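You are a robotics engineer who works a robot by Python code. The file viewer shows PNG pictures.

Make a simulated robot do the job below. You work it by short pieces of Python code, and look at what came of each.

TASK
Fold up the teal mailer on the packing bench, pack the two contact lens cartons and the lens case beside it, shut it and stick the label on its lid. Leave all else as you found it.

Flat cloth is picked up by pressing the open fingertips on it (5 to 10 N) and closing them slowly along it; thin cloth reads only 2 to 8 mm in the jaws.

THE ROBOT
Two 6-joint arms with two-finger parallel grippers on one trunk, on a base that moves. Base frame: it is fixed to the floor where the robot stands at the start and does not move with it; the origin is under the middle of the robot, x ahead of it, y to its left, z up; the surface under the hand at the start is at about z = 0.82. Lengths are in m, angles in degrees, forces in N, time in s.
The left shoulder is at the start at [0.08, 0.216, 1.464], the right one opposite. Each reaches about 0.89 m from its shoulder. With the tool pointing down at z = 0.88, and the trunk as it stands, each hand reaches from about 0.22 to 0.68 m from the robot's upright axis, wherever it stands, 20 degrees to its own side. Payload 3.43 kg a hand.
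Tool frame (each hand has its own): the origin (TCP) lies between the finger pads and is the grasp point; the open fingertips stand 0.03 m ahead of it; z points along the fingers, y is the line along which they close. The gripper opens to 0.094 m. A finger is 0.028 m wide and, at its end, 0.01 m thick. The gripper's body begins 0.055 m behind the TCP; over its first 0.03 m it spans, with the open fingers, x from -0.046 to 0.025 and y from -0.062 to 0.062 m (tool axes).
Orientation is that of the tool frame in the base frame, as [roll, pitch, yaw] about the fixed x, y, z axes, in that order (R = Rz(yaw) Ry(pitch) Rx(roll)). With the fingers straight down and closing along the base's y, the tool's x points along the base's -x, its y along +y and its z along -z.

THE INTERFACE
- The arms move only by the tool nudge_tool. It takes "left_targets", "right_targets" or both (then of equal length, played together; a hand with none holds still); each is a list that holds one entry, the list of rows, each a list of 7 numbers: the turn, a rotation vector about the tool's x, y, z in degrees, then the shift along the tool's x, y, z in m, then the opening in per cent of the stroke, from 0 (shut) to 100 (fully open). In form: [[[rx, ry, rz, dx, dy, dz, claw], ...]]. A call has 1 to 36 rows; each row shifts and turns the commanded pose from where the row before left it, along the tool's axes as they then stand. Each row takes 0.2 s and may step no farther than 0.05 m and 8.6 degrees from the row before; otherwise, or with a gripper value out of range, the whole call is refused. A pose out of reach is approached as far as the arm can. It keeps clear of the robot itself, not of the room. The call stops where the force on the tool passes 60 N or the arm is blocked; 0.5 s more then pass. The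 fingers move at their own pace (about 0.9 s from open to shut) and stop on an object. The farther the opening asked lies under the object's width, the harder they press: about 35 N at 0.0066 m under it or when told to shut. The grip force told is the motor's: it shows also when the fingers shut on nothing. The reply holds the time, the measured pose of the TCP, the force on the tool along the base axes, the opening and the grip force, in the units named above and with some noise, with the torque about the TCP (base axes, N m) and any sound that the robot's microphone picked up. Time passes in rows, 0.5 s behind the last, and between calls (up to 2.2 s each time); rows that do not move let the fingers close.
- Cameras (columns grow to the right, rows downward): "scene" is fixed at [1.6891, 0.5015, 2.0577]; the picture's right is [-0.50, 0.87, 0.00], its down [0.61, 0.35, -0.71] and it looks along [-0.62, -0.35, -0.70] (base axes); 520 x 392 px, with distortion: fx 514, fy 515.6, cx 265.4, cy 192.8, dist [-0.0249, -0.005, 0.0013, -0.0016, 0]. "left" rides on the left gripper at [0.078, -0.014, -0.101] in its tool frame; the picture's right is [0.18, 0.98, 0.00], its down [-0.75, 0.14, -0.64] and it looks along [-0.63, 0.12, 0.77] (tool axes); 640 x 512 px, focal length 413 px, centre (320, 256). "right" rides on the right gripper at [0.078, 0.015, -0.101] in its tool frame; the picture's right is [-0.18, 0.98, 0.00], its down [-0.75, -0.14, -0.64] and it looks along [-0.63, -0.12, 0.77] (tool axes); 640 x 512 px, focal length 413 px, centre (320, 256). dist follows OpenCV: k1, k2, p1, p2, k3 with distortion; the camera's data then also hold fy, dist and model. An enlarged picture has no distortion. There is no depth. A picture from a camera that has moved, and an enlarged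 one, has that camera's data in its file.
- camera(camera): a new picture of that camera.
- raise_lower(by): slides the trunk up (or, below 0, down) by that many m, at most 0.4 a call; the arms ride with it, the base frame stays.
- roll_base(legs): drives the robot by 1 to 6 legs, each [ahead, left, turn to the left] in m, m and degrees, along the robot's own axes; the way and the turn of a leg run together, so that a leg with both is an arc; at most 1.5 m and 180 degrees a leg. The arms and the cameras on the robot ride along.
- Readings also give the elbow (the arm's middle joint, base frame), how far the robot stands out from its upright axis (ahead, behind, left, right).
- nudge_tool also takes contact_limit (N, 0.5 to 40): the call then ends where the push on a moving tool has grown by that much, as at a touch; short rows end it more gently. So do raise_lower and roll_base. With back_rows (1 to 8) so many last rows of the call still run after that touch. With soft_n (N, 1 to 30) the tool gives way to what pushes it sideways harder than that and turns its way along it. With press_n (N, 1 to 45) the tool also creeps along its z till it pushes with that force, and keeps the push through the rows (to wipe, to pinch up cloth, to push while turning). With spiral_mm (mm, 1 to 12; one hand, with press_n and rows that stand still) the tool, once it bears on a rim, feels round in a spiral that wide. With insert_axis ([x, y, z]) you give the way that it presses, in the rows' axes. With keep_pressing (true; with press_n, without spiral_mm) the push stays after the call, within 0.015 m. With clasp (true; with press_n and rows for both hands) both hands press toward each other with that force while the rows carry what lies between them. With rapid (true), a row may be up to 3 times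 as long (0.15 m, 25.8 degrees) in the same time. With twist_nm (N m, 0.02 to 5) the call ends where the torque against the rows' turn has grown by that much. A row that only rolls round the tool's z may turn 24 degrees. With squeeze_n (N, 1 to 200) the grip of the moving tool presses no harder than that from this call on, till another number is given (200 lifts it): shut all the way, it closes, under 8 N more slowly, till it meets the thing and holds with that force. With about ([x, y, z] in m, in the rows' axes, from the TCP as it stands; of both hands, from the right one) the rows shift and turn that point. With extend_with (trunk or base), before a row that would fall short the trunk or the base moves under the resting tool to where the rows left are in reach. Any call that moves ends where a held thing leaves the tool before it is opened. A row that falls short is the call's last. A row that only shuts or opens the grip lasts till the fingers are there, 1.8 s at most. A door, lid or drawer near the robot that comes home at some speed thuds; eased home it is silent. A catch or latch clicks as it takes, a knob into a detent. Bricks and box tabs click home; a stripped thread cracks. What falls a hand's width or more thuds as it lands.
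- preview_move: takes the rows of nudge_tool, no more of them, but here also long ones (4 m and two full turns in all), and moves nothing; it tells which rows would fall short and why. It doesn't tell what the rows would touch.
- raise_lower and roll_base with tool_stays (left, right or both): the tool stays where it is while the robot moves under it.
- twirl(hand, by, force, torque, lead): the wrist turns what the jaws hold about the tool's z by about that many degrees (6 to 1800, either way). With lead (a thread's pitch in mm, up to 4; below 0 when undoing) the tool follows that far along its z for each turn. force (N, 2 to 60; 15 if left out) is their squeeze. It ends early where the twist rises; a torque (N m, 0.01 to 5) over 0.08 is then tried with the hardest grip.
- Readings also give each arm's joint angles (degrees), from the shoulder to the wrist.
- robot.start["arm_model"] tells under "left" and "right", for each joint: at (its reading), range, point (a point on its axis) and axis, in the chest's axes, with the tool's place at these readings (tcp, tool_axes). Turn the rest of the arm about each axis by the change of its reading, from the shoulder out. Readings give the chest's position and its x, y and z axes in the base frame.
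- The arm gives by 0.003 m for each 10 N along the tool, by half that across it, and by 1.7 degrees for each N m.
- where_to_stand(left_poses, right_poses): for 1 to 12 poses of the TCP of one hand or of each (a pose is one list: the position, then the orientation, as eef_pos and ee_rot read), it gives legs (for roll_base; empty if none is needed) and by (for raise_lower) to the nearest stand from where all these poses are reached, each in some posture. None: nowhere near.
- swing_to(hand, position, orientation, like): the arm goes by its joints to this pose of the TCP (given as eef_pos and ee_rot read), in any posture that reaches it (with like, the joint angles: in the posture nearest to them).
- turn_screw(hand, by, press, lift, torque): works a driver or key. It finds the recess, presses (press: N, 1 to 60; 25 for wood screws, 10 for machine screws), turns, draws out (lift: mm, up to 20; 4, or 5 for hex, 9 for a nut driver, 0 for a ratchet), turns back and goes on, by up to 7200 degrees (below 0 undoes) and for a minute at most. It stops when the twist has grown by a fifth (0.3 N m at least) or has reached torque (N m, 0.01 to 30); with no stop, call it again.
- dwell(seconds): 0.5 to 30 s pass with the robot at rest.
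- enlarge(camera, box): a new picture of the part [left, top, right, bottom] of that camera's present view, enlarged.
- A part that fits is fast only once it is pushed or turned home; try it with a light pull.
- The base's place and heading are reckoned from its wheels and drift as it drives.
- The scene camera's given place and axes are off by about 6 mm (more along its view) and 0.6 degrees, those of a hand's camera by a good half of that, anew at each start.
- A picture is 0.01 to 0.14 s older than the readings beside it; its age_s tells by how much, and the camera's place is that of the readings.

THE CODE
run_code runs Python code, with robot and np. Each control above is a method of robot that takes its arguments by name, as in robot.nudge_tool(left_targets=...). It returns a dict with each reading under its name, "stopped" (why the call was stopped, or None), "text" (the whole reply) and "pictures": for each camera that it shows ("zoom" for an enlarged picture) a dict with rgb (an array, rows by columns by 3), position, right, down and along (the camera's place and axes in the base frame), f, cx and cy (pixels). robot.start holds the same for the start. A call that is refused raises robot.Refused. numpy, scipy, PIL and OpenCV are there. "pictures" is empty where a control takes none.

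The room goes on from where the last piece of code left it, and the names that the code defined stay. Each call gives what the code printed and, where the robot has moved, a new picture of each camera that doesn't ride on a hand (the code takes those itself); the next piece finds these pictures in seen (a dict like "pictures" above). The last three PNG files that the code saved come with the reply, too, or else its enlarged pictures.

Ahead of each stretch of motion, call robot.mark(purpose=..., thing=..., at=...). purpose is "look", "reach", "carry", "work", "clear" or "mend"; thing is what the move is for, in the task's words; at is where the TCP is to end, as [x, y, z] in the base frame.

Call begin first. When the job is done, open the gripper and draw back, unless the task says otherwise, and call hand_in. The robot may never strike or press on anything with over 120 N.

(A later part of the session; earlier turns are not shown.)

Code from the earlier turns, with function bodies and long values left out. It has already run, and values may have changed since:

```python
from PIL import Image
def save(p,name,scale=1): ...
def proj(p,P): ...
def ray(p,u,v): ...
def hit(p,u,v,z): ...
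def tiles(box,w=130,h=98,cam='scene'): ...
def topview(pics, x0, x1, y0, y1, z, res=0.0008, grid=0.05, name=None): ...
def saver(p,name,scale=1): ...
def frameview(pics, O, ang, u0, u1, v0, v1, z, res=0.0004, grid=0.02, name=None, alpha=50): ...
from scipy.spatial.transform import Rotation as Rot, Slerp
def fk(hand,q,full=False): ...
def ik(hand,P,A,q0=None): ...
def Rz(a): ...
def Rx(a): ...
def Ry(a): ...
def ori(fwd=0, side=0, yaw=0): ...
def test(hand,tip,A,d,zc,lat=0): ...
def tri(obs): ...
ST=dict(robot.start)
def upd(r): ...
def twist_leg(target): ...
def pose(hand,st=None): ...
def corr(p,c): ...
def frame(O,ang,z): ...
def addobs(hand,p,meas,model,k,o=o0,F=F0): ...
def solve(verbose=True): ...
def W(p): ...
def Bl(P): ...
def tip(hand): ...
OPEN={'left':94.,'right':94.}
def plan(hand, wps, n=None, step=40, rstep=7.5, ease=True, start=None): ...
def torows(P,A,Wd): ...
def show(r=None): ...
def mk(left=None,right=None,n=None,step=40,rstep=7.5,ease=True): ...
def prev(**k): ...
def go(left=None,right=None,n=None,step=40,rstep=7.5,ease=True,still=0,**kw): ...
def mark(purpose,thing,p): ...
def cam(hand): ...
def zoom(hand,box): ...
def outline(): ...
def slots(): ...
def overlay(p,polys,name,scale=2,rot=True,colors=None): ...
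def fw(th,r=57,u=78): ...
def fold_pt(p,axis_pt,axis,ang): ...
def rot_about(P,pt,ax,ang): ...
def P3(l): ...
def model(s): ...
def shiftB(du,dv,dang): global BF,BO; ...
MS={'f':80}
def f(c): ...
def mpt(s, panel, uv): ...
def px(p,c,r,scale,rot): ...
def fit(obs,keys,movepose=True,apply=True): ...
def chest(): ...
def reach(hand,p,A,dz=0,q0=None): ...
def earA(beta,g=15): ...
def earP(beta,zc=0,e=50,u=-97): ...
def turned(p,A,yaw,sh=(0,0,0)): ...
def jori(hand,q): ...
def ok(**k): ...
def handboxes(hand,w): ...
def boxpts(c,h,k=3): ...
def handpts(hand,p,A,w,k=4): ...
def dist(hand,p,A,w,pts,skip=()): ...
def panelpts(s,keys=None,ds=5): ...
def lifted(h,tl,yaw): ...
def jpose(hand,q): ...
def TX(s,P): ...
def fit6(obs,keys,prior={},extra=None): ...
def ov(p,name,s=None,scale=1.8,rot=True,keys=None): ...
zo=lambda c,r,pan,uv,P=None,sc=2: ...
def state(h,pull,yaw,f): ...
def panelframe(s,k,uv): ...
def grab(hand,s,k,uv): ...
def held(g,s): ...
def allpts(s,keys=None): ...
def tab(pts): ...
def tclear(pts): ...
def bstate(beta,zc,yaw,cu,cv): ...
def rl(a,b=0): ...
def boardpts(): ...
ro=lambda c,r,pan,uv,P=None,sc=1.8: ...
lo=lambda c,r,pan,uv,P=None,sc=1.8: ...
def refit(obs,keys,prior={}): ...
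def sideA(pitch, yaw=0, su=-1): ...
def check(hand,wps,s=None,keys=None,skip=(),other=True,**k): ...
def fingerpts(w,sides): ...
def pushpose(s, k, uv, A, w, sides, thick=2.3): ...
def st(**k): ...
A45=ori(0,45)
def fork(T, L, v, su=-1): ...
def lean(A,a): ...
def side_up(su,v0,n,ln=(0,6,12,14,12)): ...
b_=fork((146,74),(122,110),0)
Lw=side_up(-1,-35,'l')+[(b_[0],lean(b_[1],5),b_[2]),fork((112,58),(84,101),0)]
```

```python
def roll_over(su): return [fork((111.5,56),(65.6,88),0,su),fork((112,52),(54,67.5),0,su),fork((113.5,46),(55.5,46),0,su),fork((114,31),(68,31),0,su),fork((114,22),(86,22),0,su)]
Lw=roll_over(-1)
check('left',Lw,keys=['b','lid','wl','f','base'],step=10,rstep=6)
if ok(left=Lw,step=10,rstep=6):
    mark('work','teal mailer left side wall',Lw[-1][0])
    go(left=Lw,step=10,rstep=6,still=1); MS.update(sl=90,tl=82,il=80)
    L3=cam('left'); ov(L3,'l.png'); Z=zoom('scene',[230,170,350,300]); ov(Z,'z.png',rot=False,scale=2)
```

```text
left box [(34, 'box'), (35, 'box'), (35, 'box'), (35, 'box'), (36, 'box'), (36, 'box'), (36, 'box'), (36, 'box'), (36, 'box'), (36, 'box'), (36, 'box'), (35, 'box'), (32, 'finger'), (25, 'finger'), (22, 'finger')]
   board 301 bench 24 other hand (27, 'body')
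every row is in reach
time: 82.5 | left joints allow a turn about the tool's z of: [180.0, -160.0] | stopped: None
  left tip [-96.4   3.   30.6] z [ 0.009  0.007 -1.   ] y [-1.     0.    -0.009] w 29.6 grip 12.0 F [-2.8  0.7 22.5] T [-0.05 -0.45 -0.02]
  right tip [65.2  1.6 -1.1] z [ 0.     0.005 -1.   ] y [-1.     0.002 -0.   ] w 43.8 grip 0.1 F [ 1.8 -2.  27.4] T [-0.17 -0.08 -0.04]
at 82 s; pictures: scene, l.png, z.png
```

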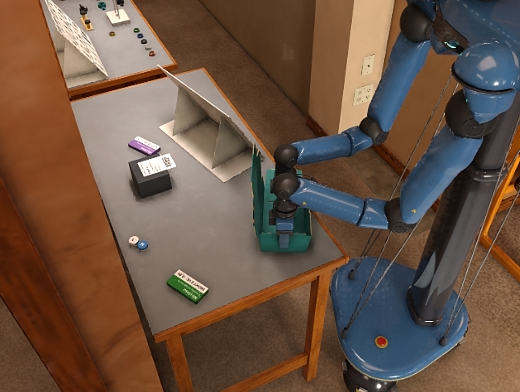

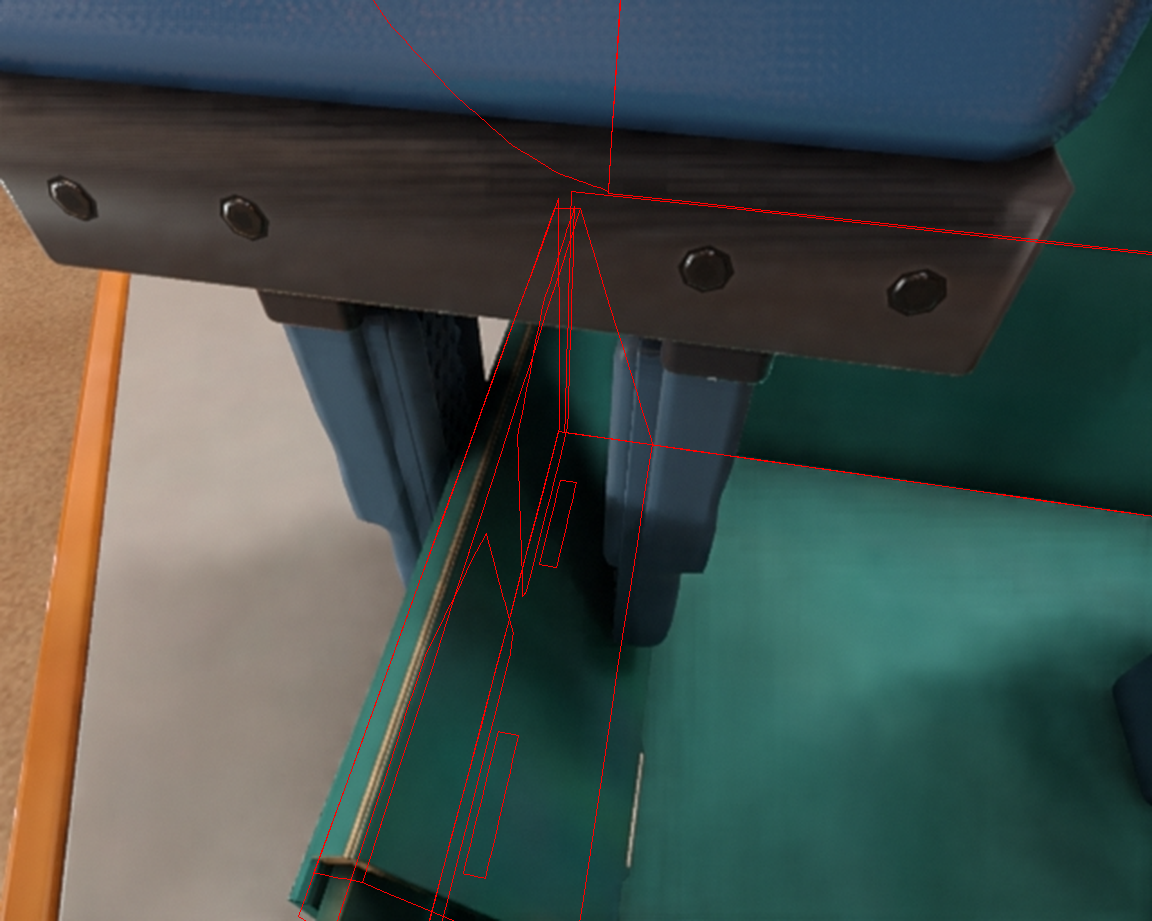

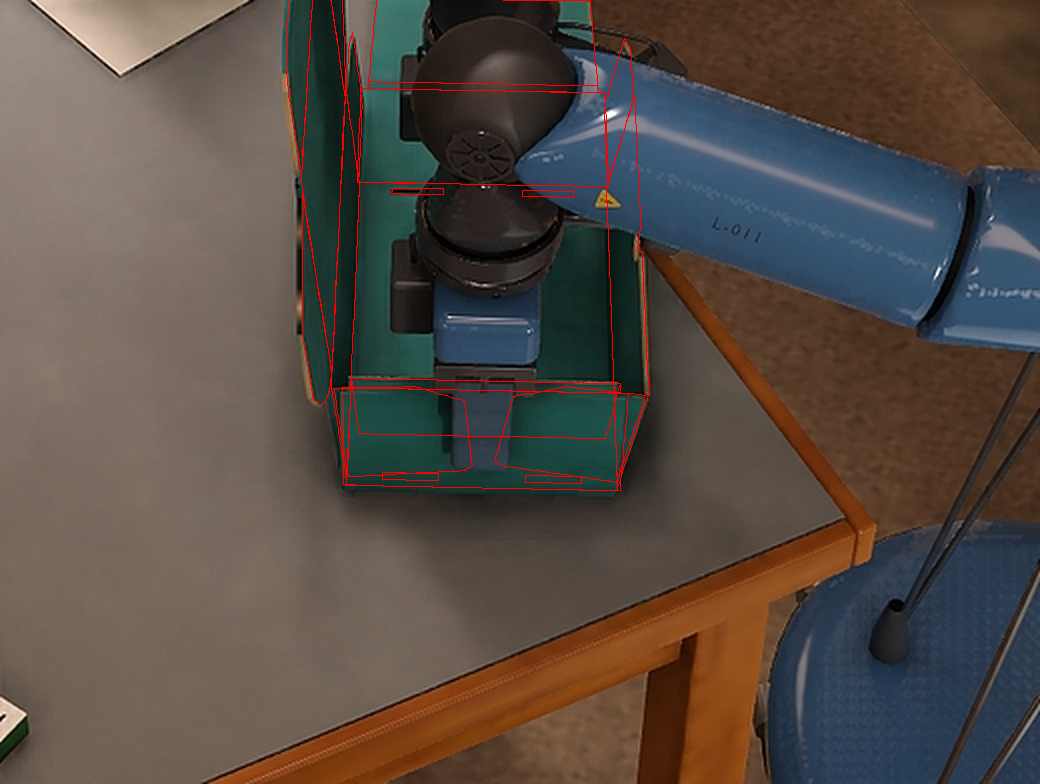

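```python
a=zoom('left',[370,0,530,128]); b=zoom('left',[240,0,400,128])
Image.fromarray(np.hstack([a['rgb'][::-1,::-1],b['rgb'][::-1,::-1]]).astype(np.uint8)).save('l.png')
ov(a,'a.png',scale=1.6,keys=['sl','tl','il','f','efl'])
print(Bl(hit(L3,*px(L3,635,810,1.8,1),0.823)),Bl(hit(L3,*px(L3,635,810,1.8,1),0.826)))
```

```text
[-72.26079794 -32.67080849   0.        ] [-72.37947999 -33.50160241   3.        ]
at 82 s; pictures: l.png, a.png
```

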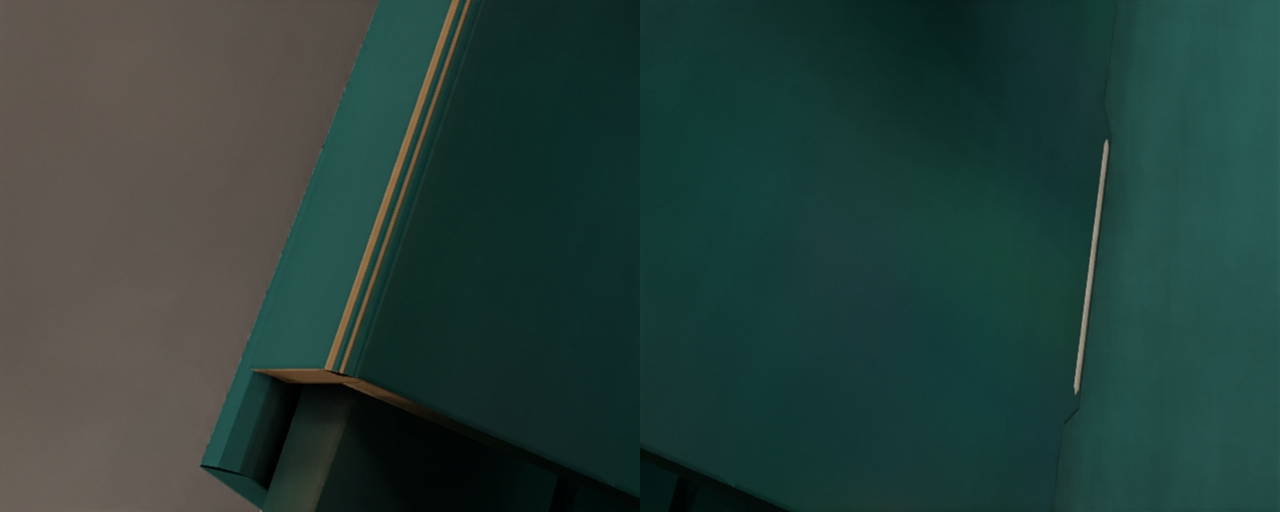

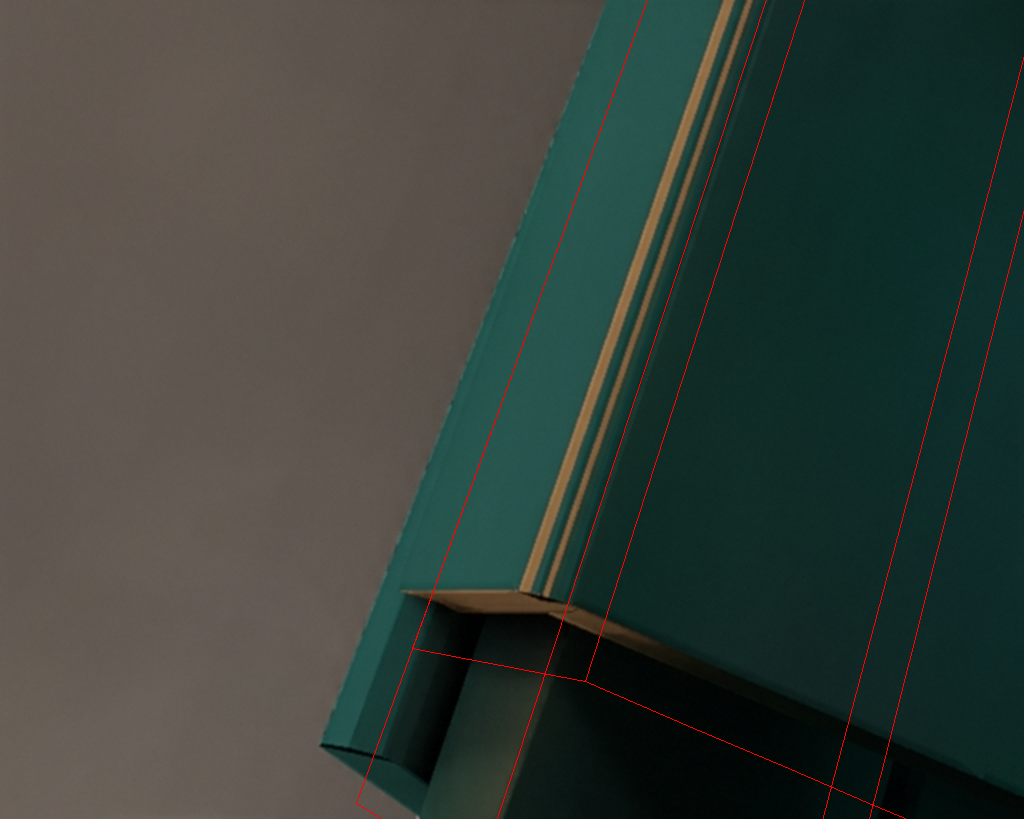

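```python
R3=cam('right'); rz=zoom('right',[140,40,260,180]); ov(rz,'r.png',scale=1.5)
for z in(0,3,6,9):
    print(z,[np.round(Bl(hit(b,*px(b,c-640,r,1,1),0.823+z/1000)),1) for c,r in[(1107,140),(1076,394),(1062,423),(1106,107)]])
for z in(72,75,78,81):
    print(z,[np.round(Bl(hit(a,*px(a,c,r,1.6,1),0.823+z/1000)),1) for c,r in[(403,592),(522,590),(552,613),(462,613),(322,745),(430,785)]])
c_=zoom('left',[240,130,460,330]); im=c_['rgb'].astype(float); Image.fromarray((255*(im/255)**0.5).astype(np.uint8)[::-1,::-1]).resize((1120,896)).save('l.png')
zz=zoom('scene',[250,215,325,265]); ov(zz,'z.png',rot=False,scale=2.4)
```

```text
0 [array([-72.2, -21. ,   0. ]), array([-72.2, -43.8,   0. ]), array([-73.1, -46.3,   0. ]), array([-72.7, -17.8,   0. ])]
3 [array([-72.3, -22.1,   3. ]), array([-72.3, -44.4,   3. ]), array([-73.2, -46.9,   3. ]), array([-72.8, -18.9,   3. ])]
6 [array([-72.4, -23.1,   6. ]), array([-72.4, -45. ,   6. ]), array([-73.3, -47.5,   6. ]), array([-72.9, -20. ,   6. ])]
9 [array([-72.5, -24.1,   9. ]), array([-72.6, -45.7,   9. ]), array([-73.4, -48. ,   9. ]), array([-73. , -21.1,   9. ])]
72 [array([-110.6,  -64.3,   72. ]), array([-106.9,  -63.6,   72. ]), array([-105.7,  -64. ,   72. ]), array([-108.5,  -64.5,   72. ]), array([-111.4,  -68.8,   72. ]), array([-107.7,  -69.2,   72. ])]
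75 [array([-109.6,  -64.7,   75. ]), array([-106.,  -64.,   75.]), array([-104.9,  -64.5,   75. ]), array([-107.6,  -65. ,   75. ]), array([-110.3,  -69.1,   75. ]), array([-106.7,  -69.5,   75. ])]
78 [array([-108.6,  -65.2,   78. ]), array([-105.1,  -64.5,   78. ]), array([-104. ,  -64.9,   78. ]), array([-106.6,  -65.4,   78. ]), array([-109.3,  -69.4,   78. ]), array([-105.8,  -69.8,   78. ])]
81 [array([-107.6,  -65.7,   81. ]), array([-104.2,  -65. ,   81. ]), array([-103.2,  -65.4,   81. ]), array([-105.7,  -65.9,   81. ]), array([-108.2,  -69.7,   81. ]), array([-104.9,  -70.1,   81. ])]
at 82 s; pictures: r.png, l.png, z.png
```

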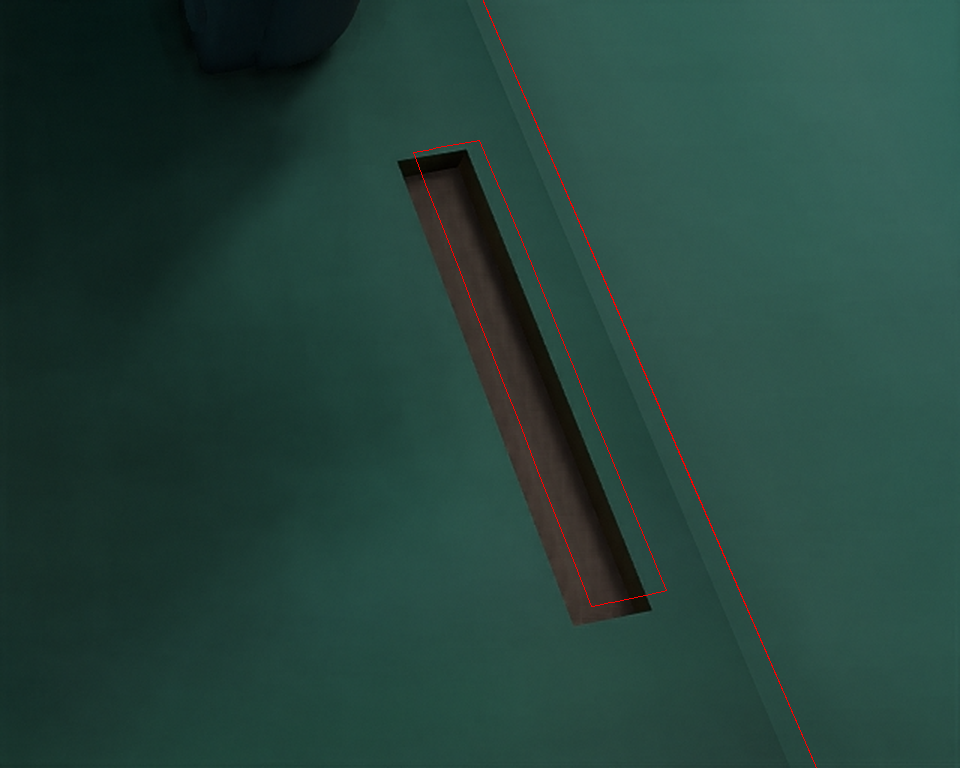

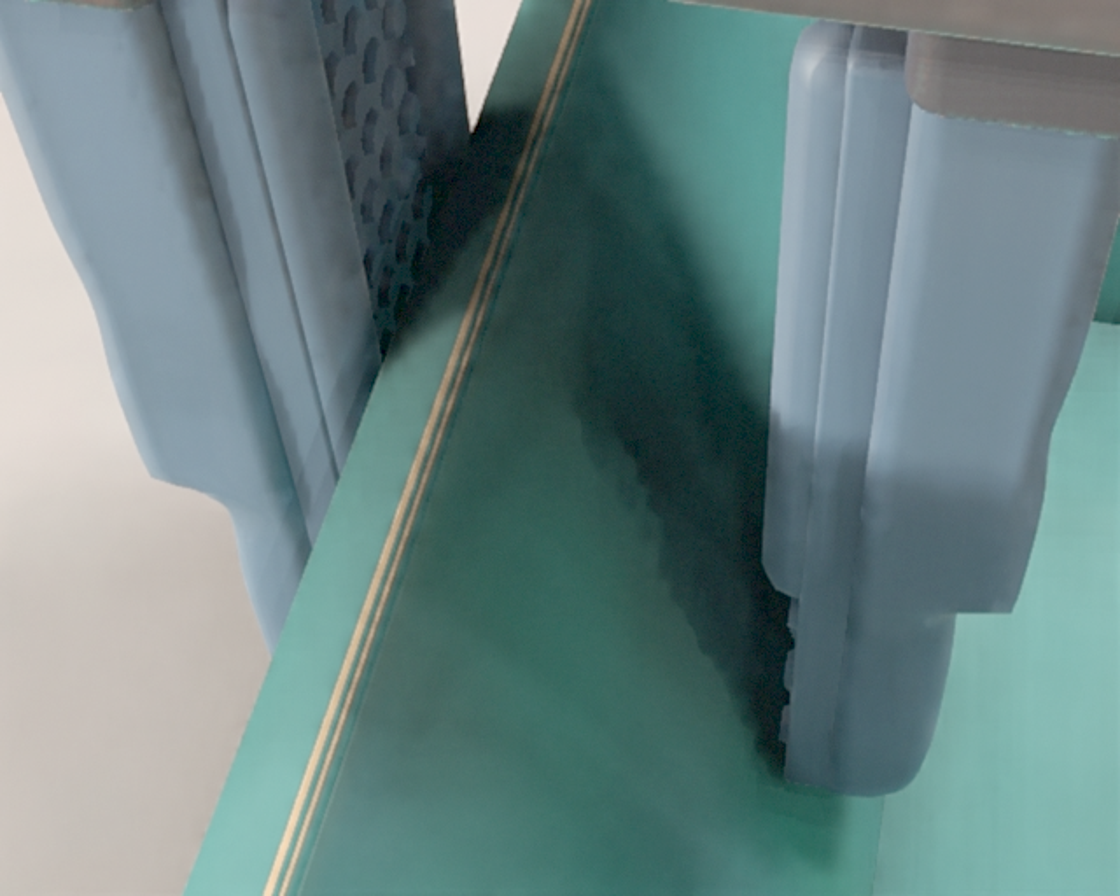

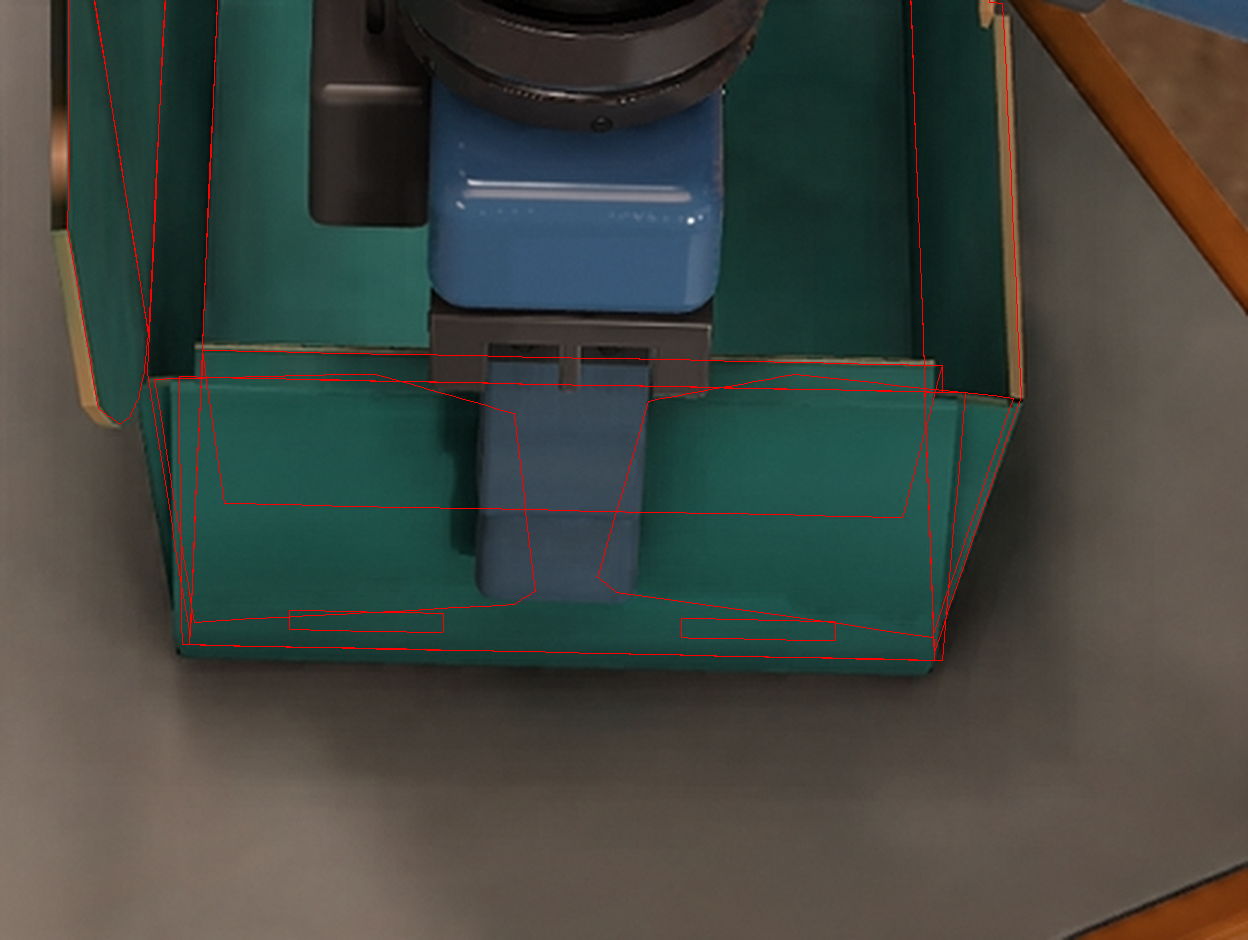

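```python
CMD={}
def mk(left=None,right=None,n=None,step=40,rstep=7.5,ease=True):
    d={h:w for h,w in(('left',left),('right',right)) if w}
    n=max([n or 0]+[len(plan(h,w,n,step,rstep,ease,CMD.get(h))[0]) for h,w in d.items()])
    return {h+'_targets':[plan(h,w,n,step,rstep,ease,CMD.get(h))[0]] for h,w in d.items()}
def go(left=None,right=None,n=None,step=40,rstep=7.5,ease=True,still=0,keep=False,**kw):
    # keep: remember the commanded end pose, for a hand that ends under load
    a=mk(left,right,n,step,rstep,ease)
    for k in a: a[k][0]+=[[0,0,0,0,0,0,a[k][0][-1][6]]]*still
    ends={h:plan(h,w,n,step,rstep,ease,CMD.get(h)) for h,w in(('left',left),('right',right)) if w}
    r=upd(robot.nudge_tool(**a,**kw))
    for k in a:
        h=k.split('_')[0]; OPEN[h]=a[k][0][-1][6]*0.94; CMD.pop(h,None)
        if keep and not r['stopped']: CMD[h]=(ends[h][1][-1],ends[h][2][-1])
    show(r); return r
CMD['left']=(np.array([-99.5,0,22.]),ori())
Lw=[fork((114,32),(78,32),0),fork((113,52),(78,56),0),fork((112,64),(86,78),0),fork((111.5,66),(95,81),0)]
for w in Lw: print(np.round(w[0]),np.round(w[1][:,2],2),round(w[2]))
if ok(left=Lw,step=12,rstep=6):
    mark('mend','teal mailer left side wall',Lw[-1][0])
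    go(left=Lw,step=12,rstep=6,still=1); MS.update(sl=90,tl=45,il=65)
    L3=cam('left'); ov(L3,'l.png'); zz=zoom('scene',[250,205,330,265]); ov(zz,'z.png',rot=False,scale=2.2)
```

```text
[-96.   0.  32.] [ 0.  0. -1.] 36
[-96.   0.  54.] [ 0.11  0.   -0.99] 35
[-99.   0.  71.] [ 0.47  0.   -0.88] 30
[-103.    0.   74.] [ 0.67  0.   -0.74] 22
every row is in reach
time: 85.5 | left joints allow a turn about the tool's z of: [170.0, -170.0] | stopped: None
  left tip [-101.1   -1.6   73.2] z [ 0.668  0.001 -0.744] y [-0.744  0.004 -0.668] w 22.5 grip 0.6 F [-2.1  0.1 -0.5] T [-0.01  0.    0.02]
  right tip [65.1  1.7 -1.1] z [ 0.002  0.002 -1.   ] y [-1.     0.    -0.002] w 43.7 grip 0.0 F [ 3.  -3.8 27. ] T [-0.18 -0.06 -0.05]
at 86 s; pictures: scene, l.png, z.png
```

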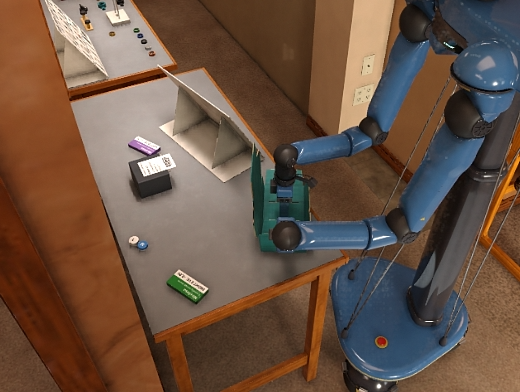

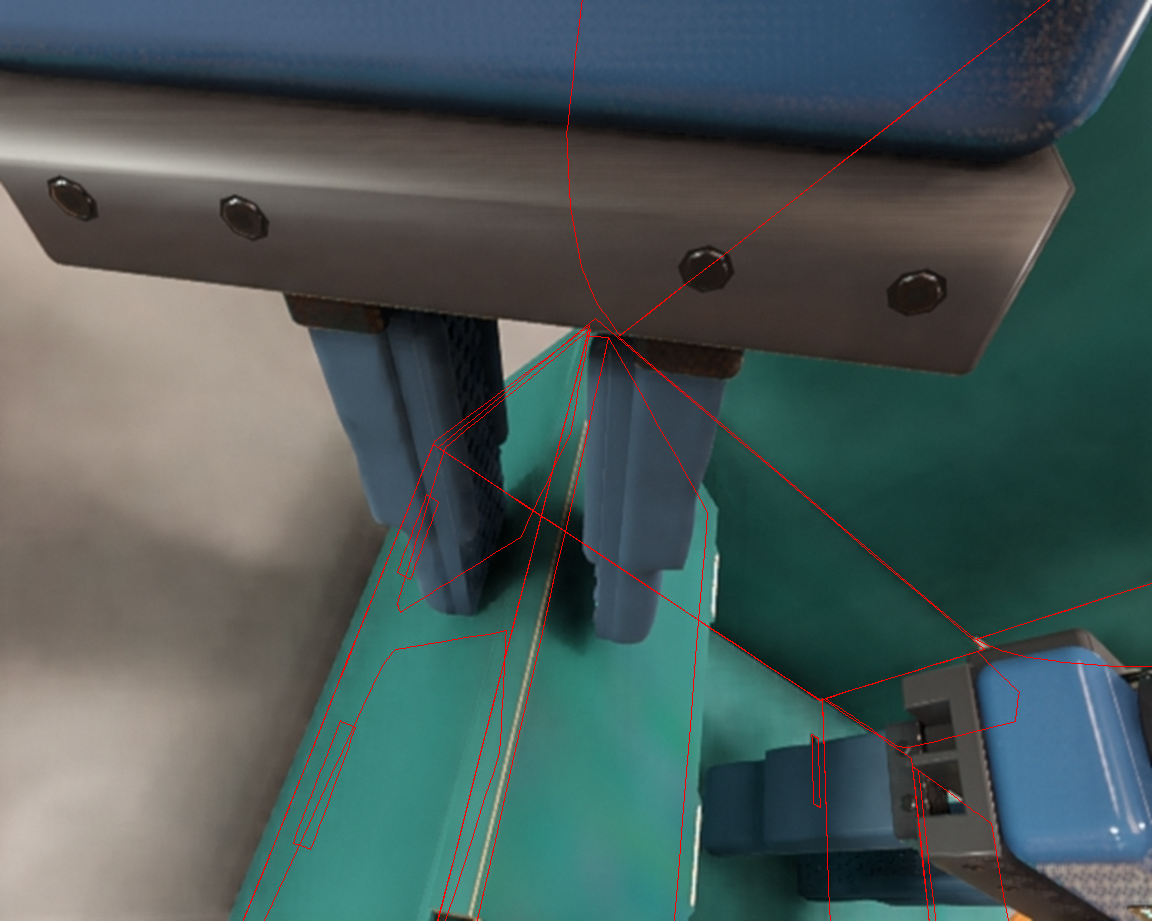

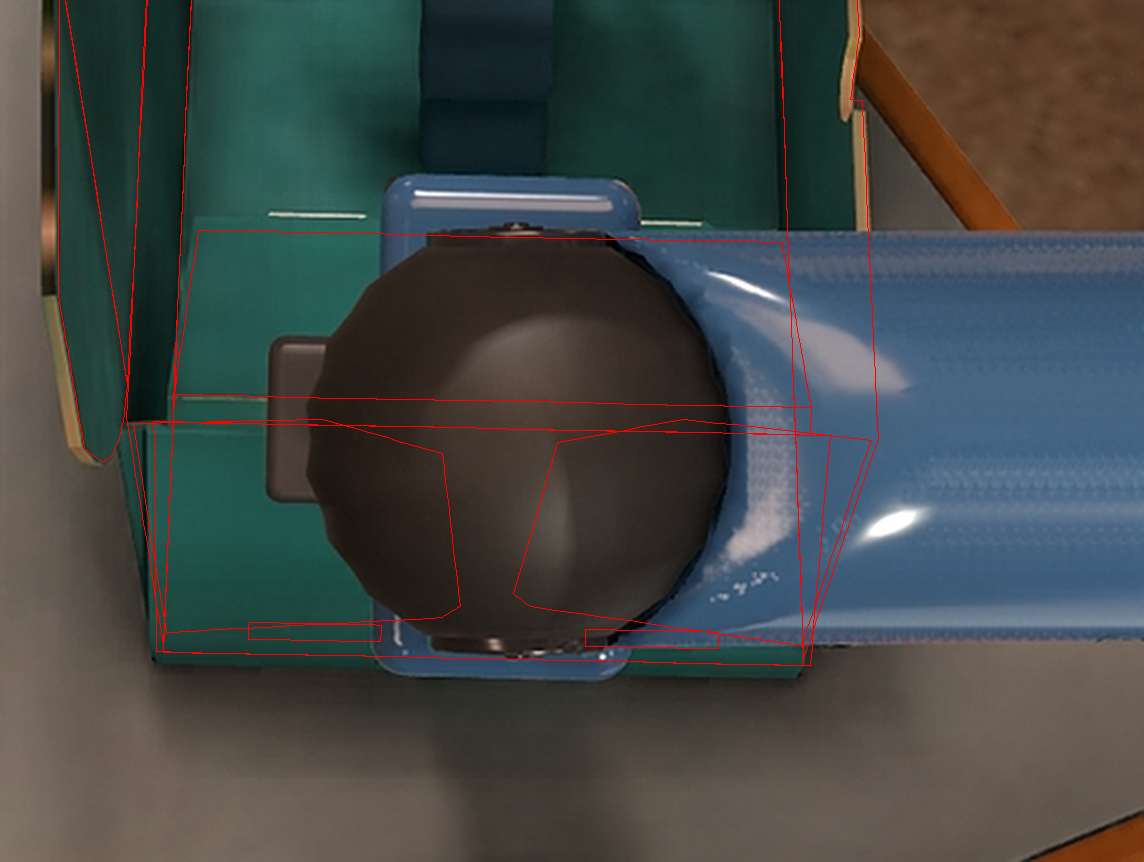

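```python
Lw=[fork((110.5,64),(95,78),0),fork((110.5,58),(94.5,70),0)]
mark('mend','teal mailer left side wall',Lw[-1][0])
go(left=Lw,n=5,still=2,keep=True); MS.update(sl=90,tl=80,il=65); print(ST.get('left_mean force'))
L3=cam('left'); ov(L3,'l.png'); a=zoom('left',[300,0,460,128]); ov(a,'a.png',scale=1.6,keys=['sl','tl','il','f','efl'])
```

```text
time: 87.8 | left joints allow a turn about the tool's z of: [170.0, -170.0] | stopped: None
  left tip [-103.5    0.9   64.1] z [ 0.605 -0.004 -0.797] y [-0.797 -0.    -0.605] w 20.0 grip 4.3 F [-0.7 -0.7 -0.3] T [-0.    0.04  0.04]
  right tip [65.1  1.7 -1.1] z [ 0.002  0.002 -1.   ] y [-1.     0.    -0.002] w 43.7 grip 0.0 F [ 2.5 -4.4 27.6] T [-0.19 -0.06 -0.03]
[0.69, 0.16, 1.9]
at 88 s; pictures: scene, l.png, a.png
```

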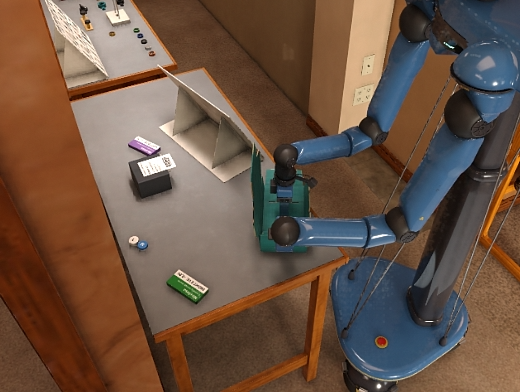

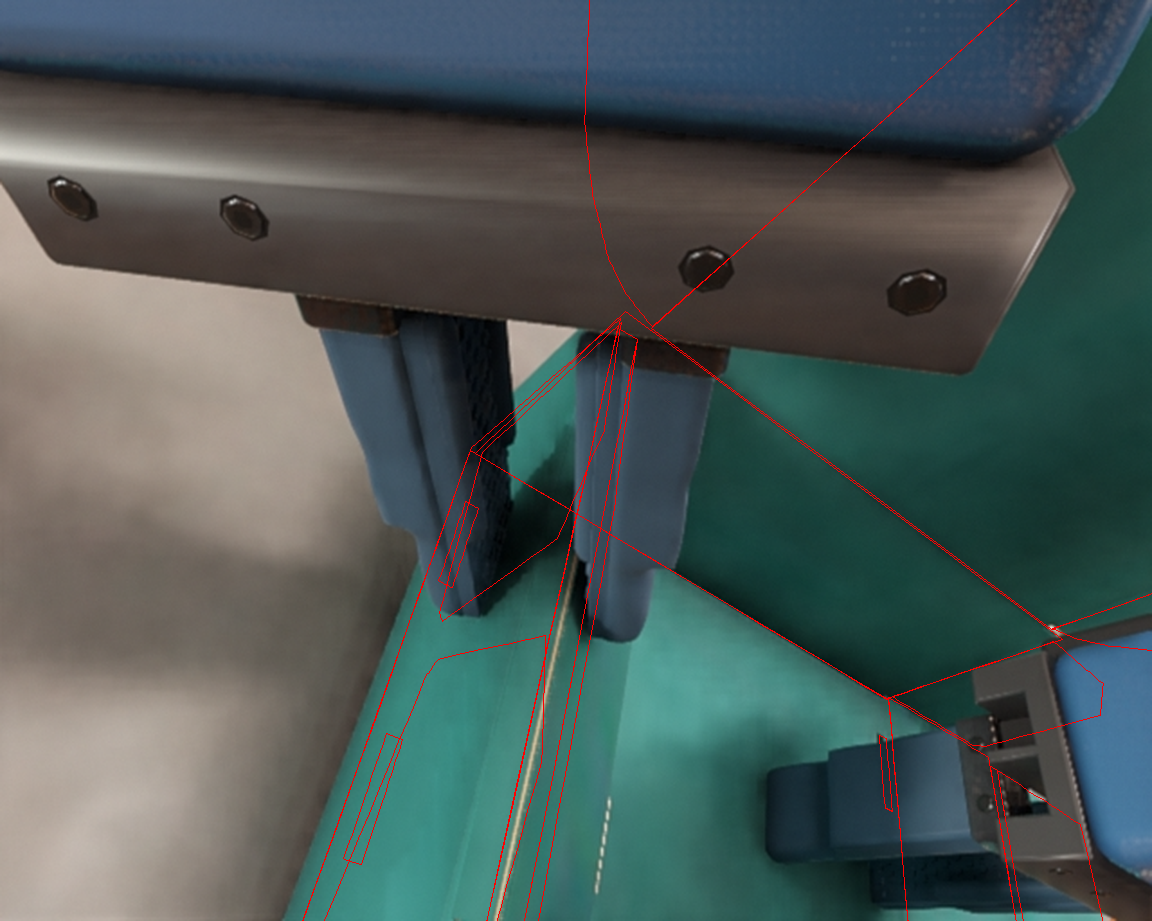

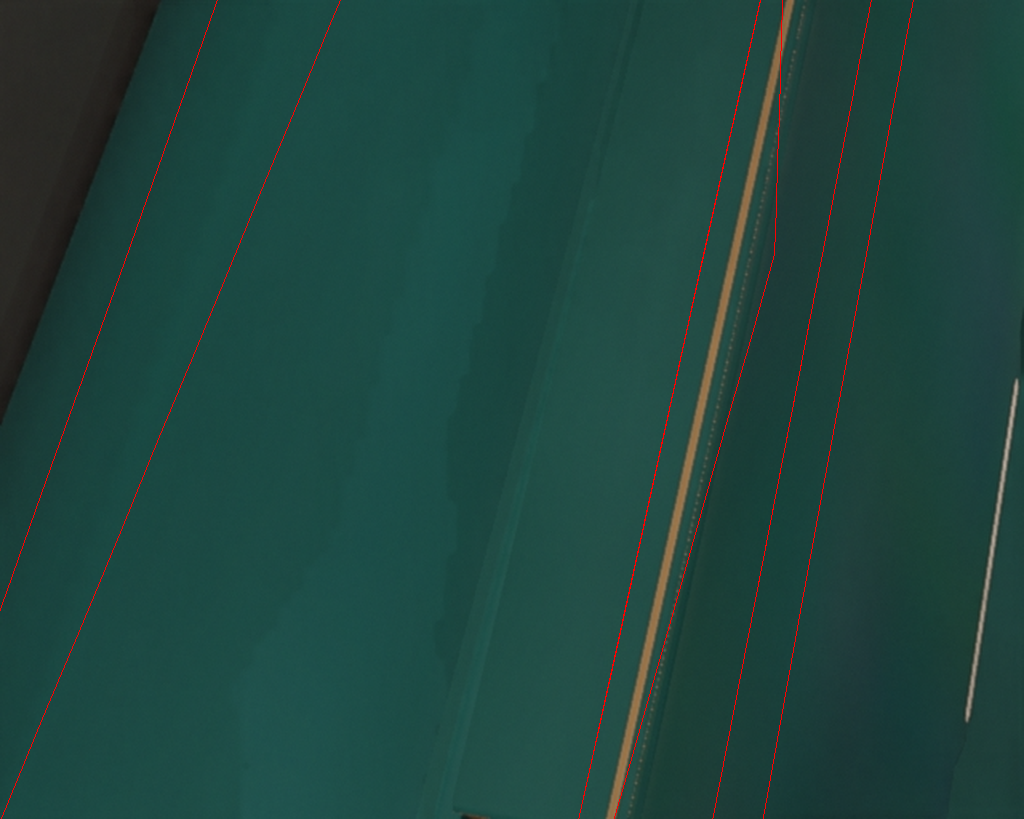

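```python
CMD.pop('left',None)
Lw=[fork((110.7,56),(96,75),0),fork((110.7,54),(97.7,76.5),0)]
mark('mend','teal mailer left side wall',Lw[-1][0])
if ok(left=Lw+[fork((110.7,45),(97.7,67.5),0)]):
    go(left=Lw+[fork((110.7,50),(97.7,72.5),0),fork((110.7,45),(97.7,67.5),0)],step=4,rstep=7,still=2,keep=True); MS.update(sl=90,tl=90,il=60); print(ST.get('left_mean force'))
    L3=cam('left'); ov(L3,'l.png'); zz=zoom('scene',[250,205,330,265]); ov(zz,'z.png',rot=False,scale=2.2)
```

```text
every row is in reach
time: 90.2 | left joints allow a turn about the tool's z of: [160.0, -180.0] | stopped: None
  left tip [-105.4    0.6   60.7] z [ 0.867  0.001 -0.498] y [-0.498  0.003 -0.867] w 29.0 grip 11.2 F [-1.9 -0.9 10.7] T [-0.15 -0.05 -0.08]
  right tip [65.1  1.6 -1.1] z [ 0.002  0.003 -1.   ] y [-1.     0.    -0.002] w 43.7 grip 0.0 F [ 1.8 -2.4 29.4] T [-0.22 -0.08 -0.05]
[1.02, 1.57, 10.21]
at 90 s; pictures: scene, l.png, z.png
```

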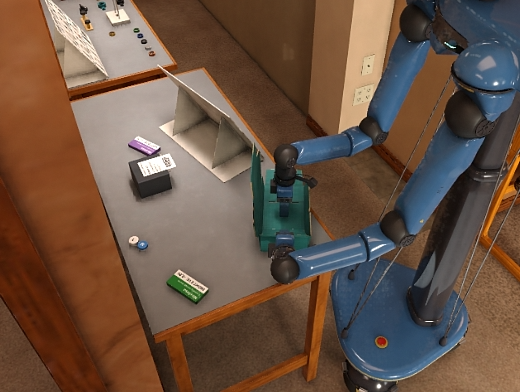

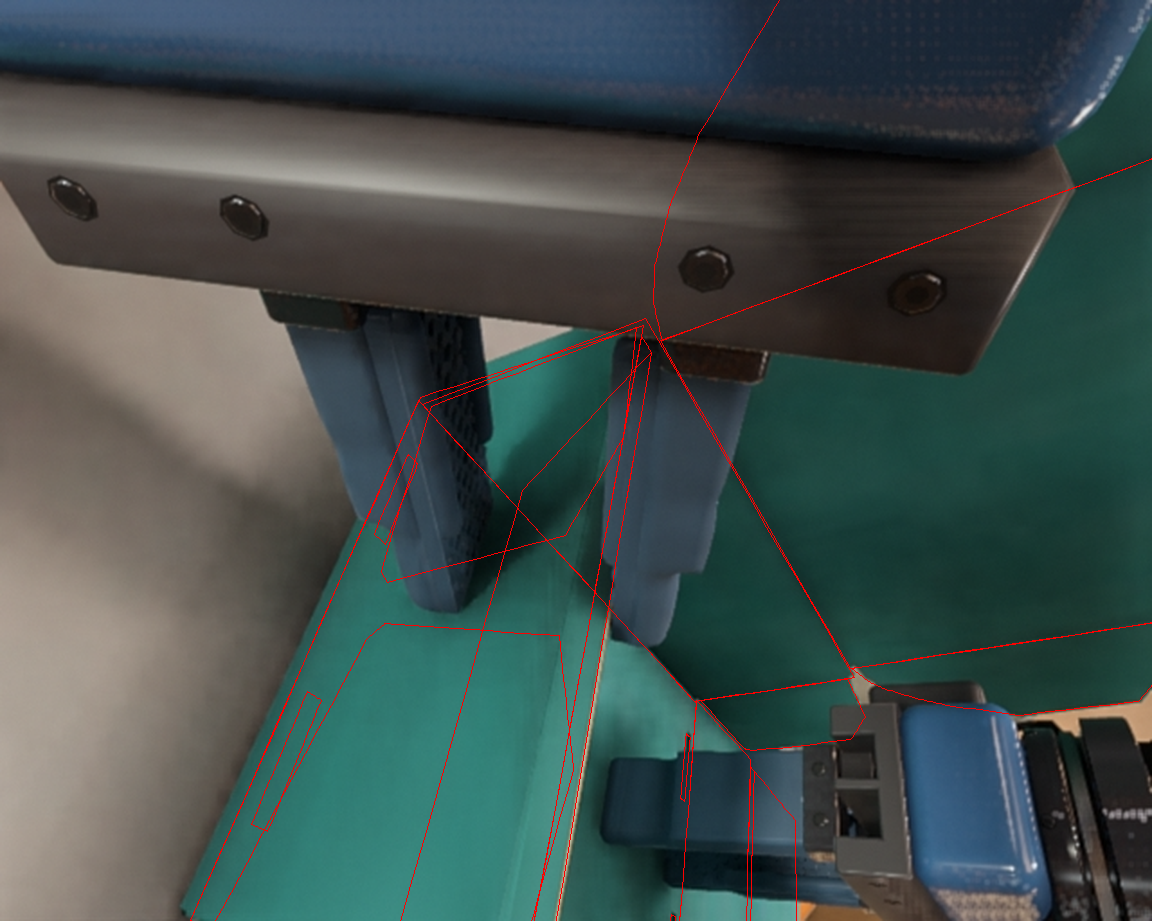

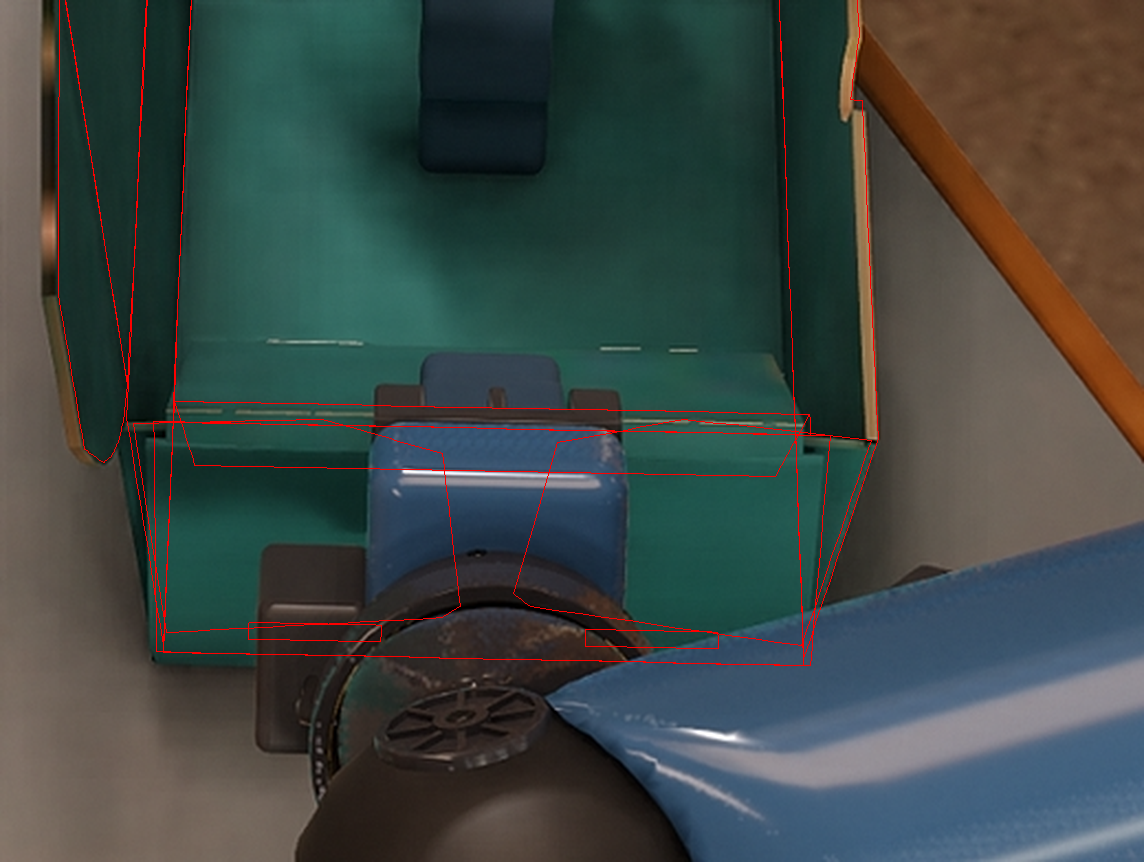

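```python
p,A=CMD['left']
go(left=[(p+[2.5,0,-7],A,22.5)],n=4,still=2,keep=True); print(ST.get('left_mean force'))
MS.update(sl=90,tl=90,il=55)
L3=cam('left'); ov(L3,'l.png'); zz=zoom('scene',[250,205,330,265]); ov(zz,'z.png',rot=False,scale=2.2)
```

```text
time: 91.5 | left joints allow a turn about the tool's z of: [160.0, -180.0] | stopped: None
  left tip [-105.2    0.7   60.6] z [ 0.869  0.001 -0.495] y [-0.495  0.003 -0.869] w 28.8 grip 20.4 F [-3.7 -1.6 30.5] T [-0.22 -0.09 -0.02]
  right tip [65.1  1.7 -1.1] z [ 0.     0.007 -1.   ] y [-1.  0. -0.] w 43.7 grip 0.1 F [ 1.9  0.2 26.7] T [-0.19 -0.09 -0.06]
[2.56, 3.43, 30.36]
at 93 s; pictures: scene, l.png, z.png
```

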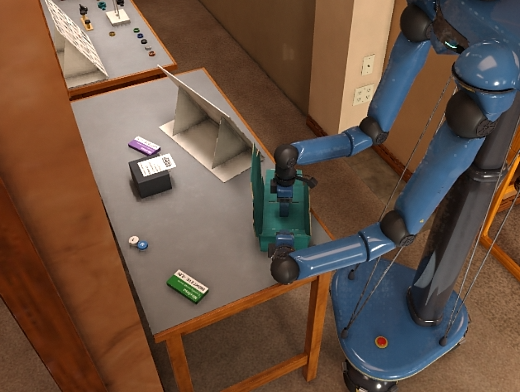

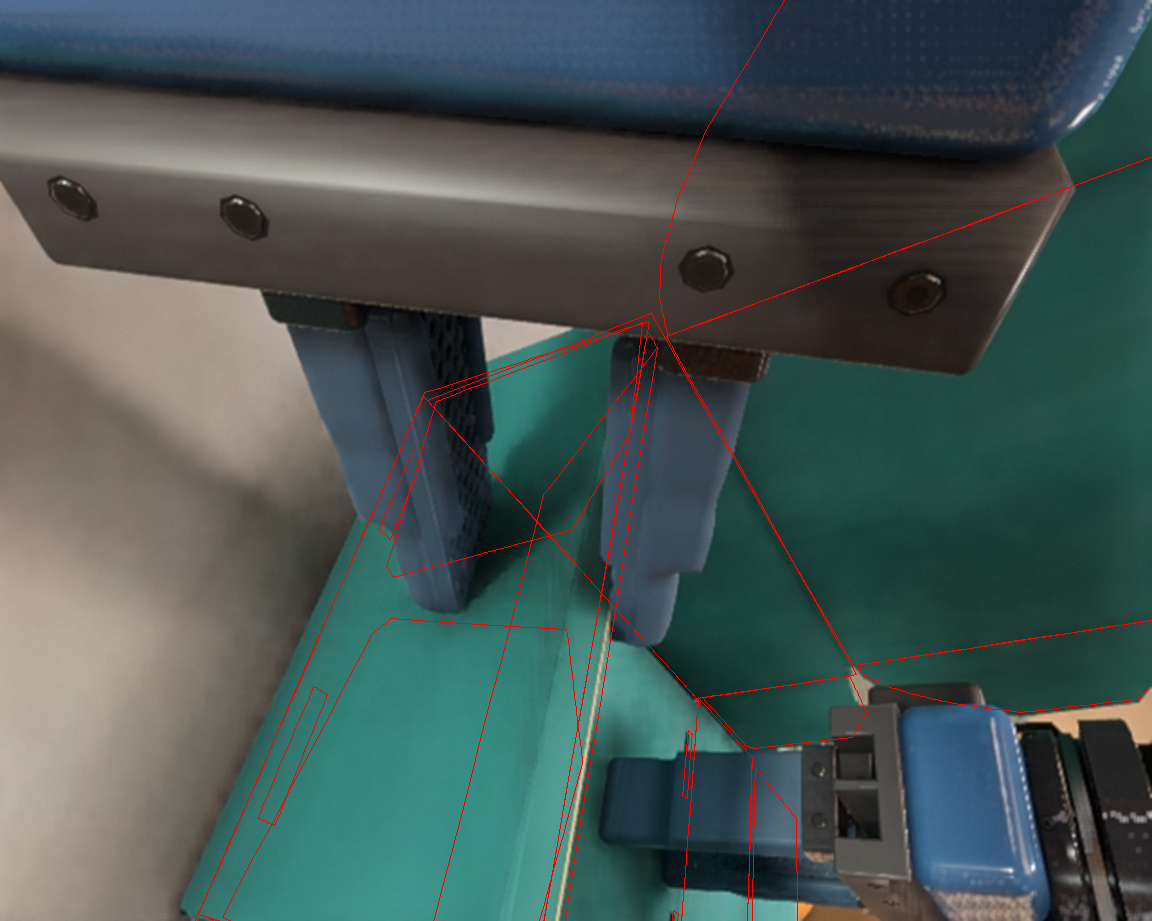

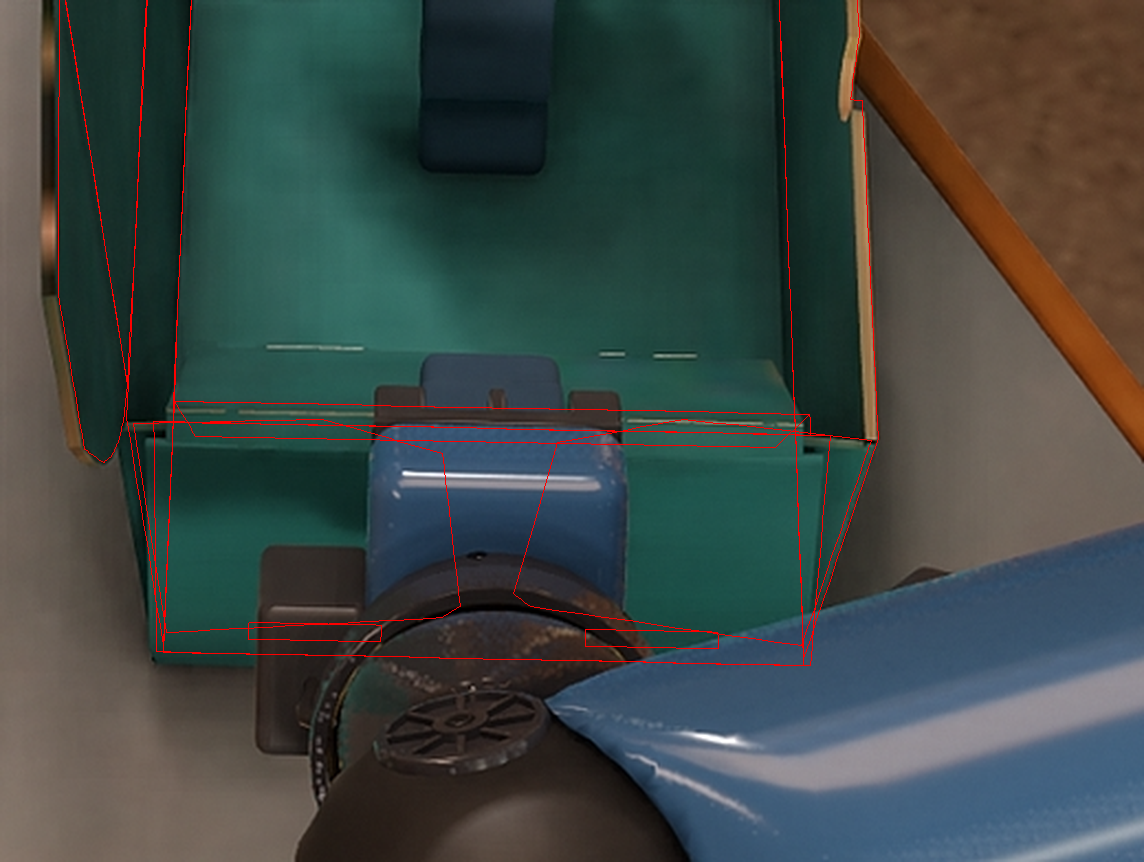

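```python
def gam(p,rot=True,g=0.6):
    im=(255*(p['rgb'].astype(float)/255)**g).astype(np.uint8); return im[::-1,::-1] if rot else im
a=zoom('left',[290,0,397,86]); b=zoom('left',[260,120,367,206])
Image.fromarray(np.hstack([gam(a),gam(b)])).save('l.png')
c1=zoom('scene',[250,220,290,250]); c2=zoom('scene',[290,222,330,252])
Image.fromarray(np.hstack([gam(c1,0),gam(c2,0)])).resize((1560,588),Image.LANCZOS).save('z.png')
print(Bl(a['position']),Bl(c1['position']),a['f'],c1['f'])
```

```text
[-212.02478484  -80.06943414  143.5739773 ] [-1109.003553      27.00408728  1239.90554381] 2461.3 6682.8
at 96 s; pictures: l.png, z.png
```

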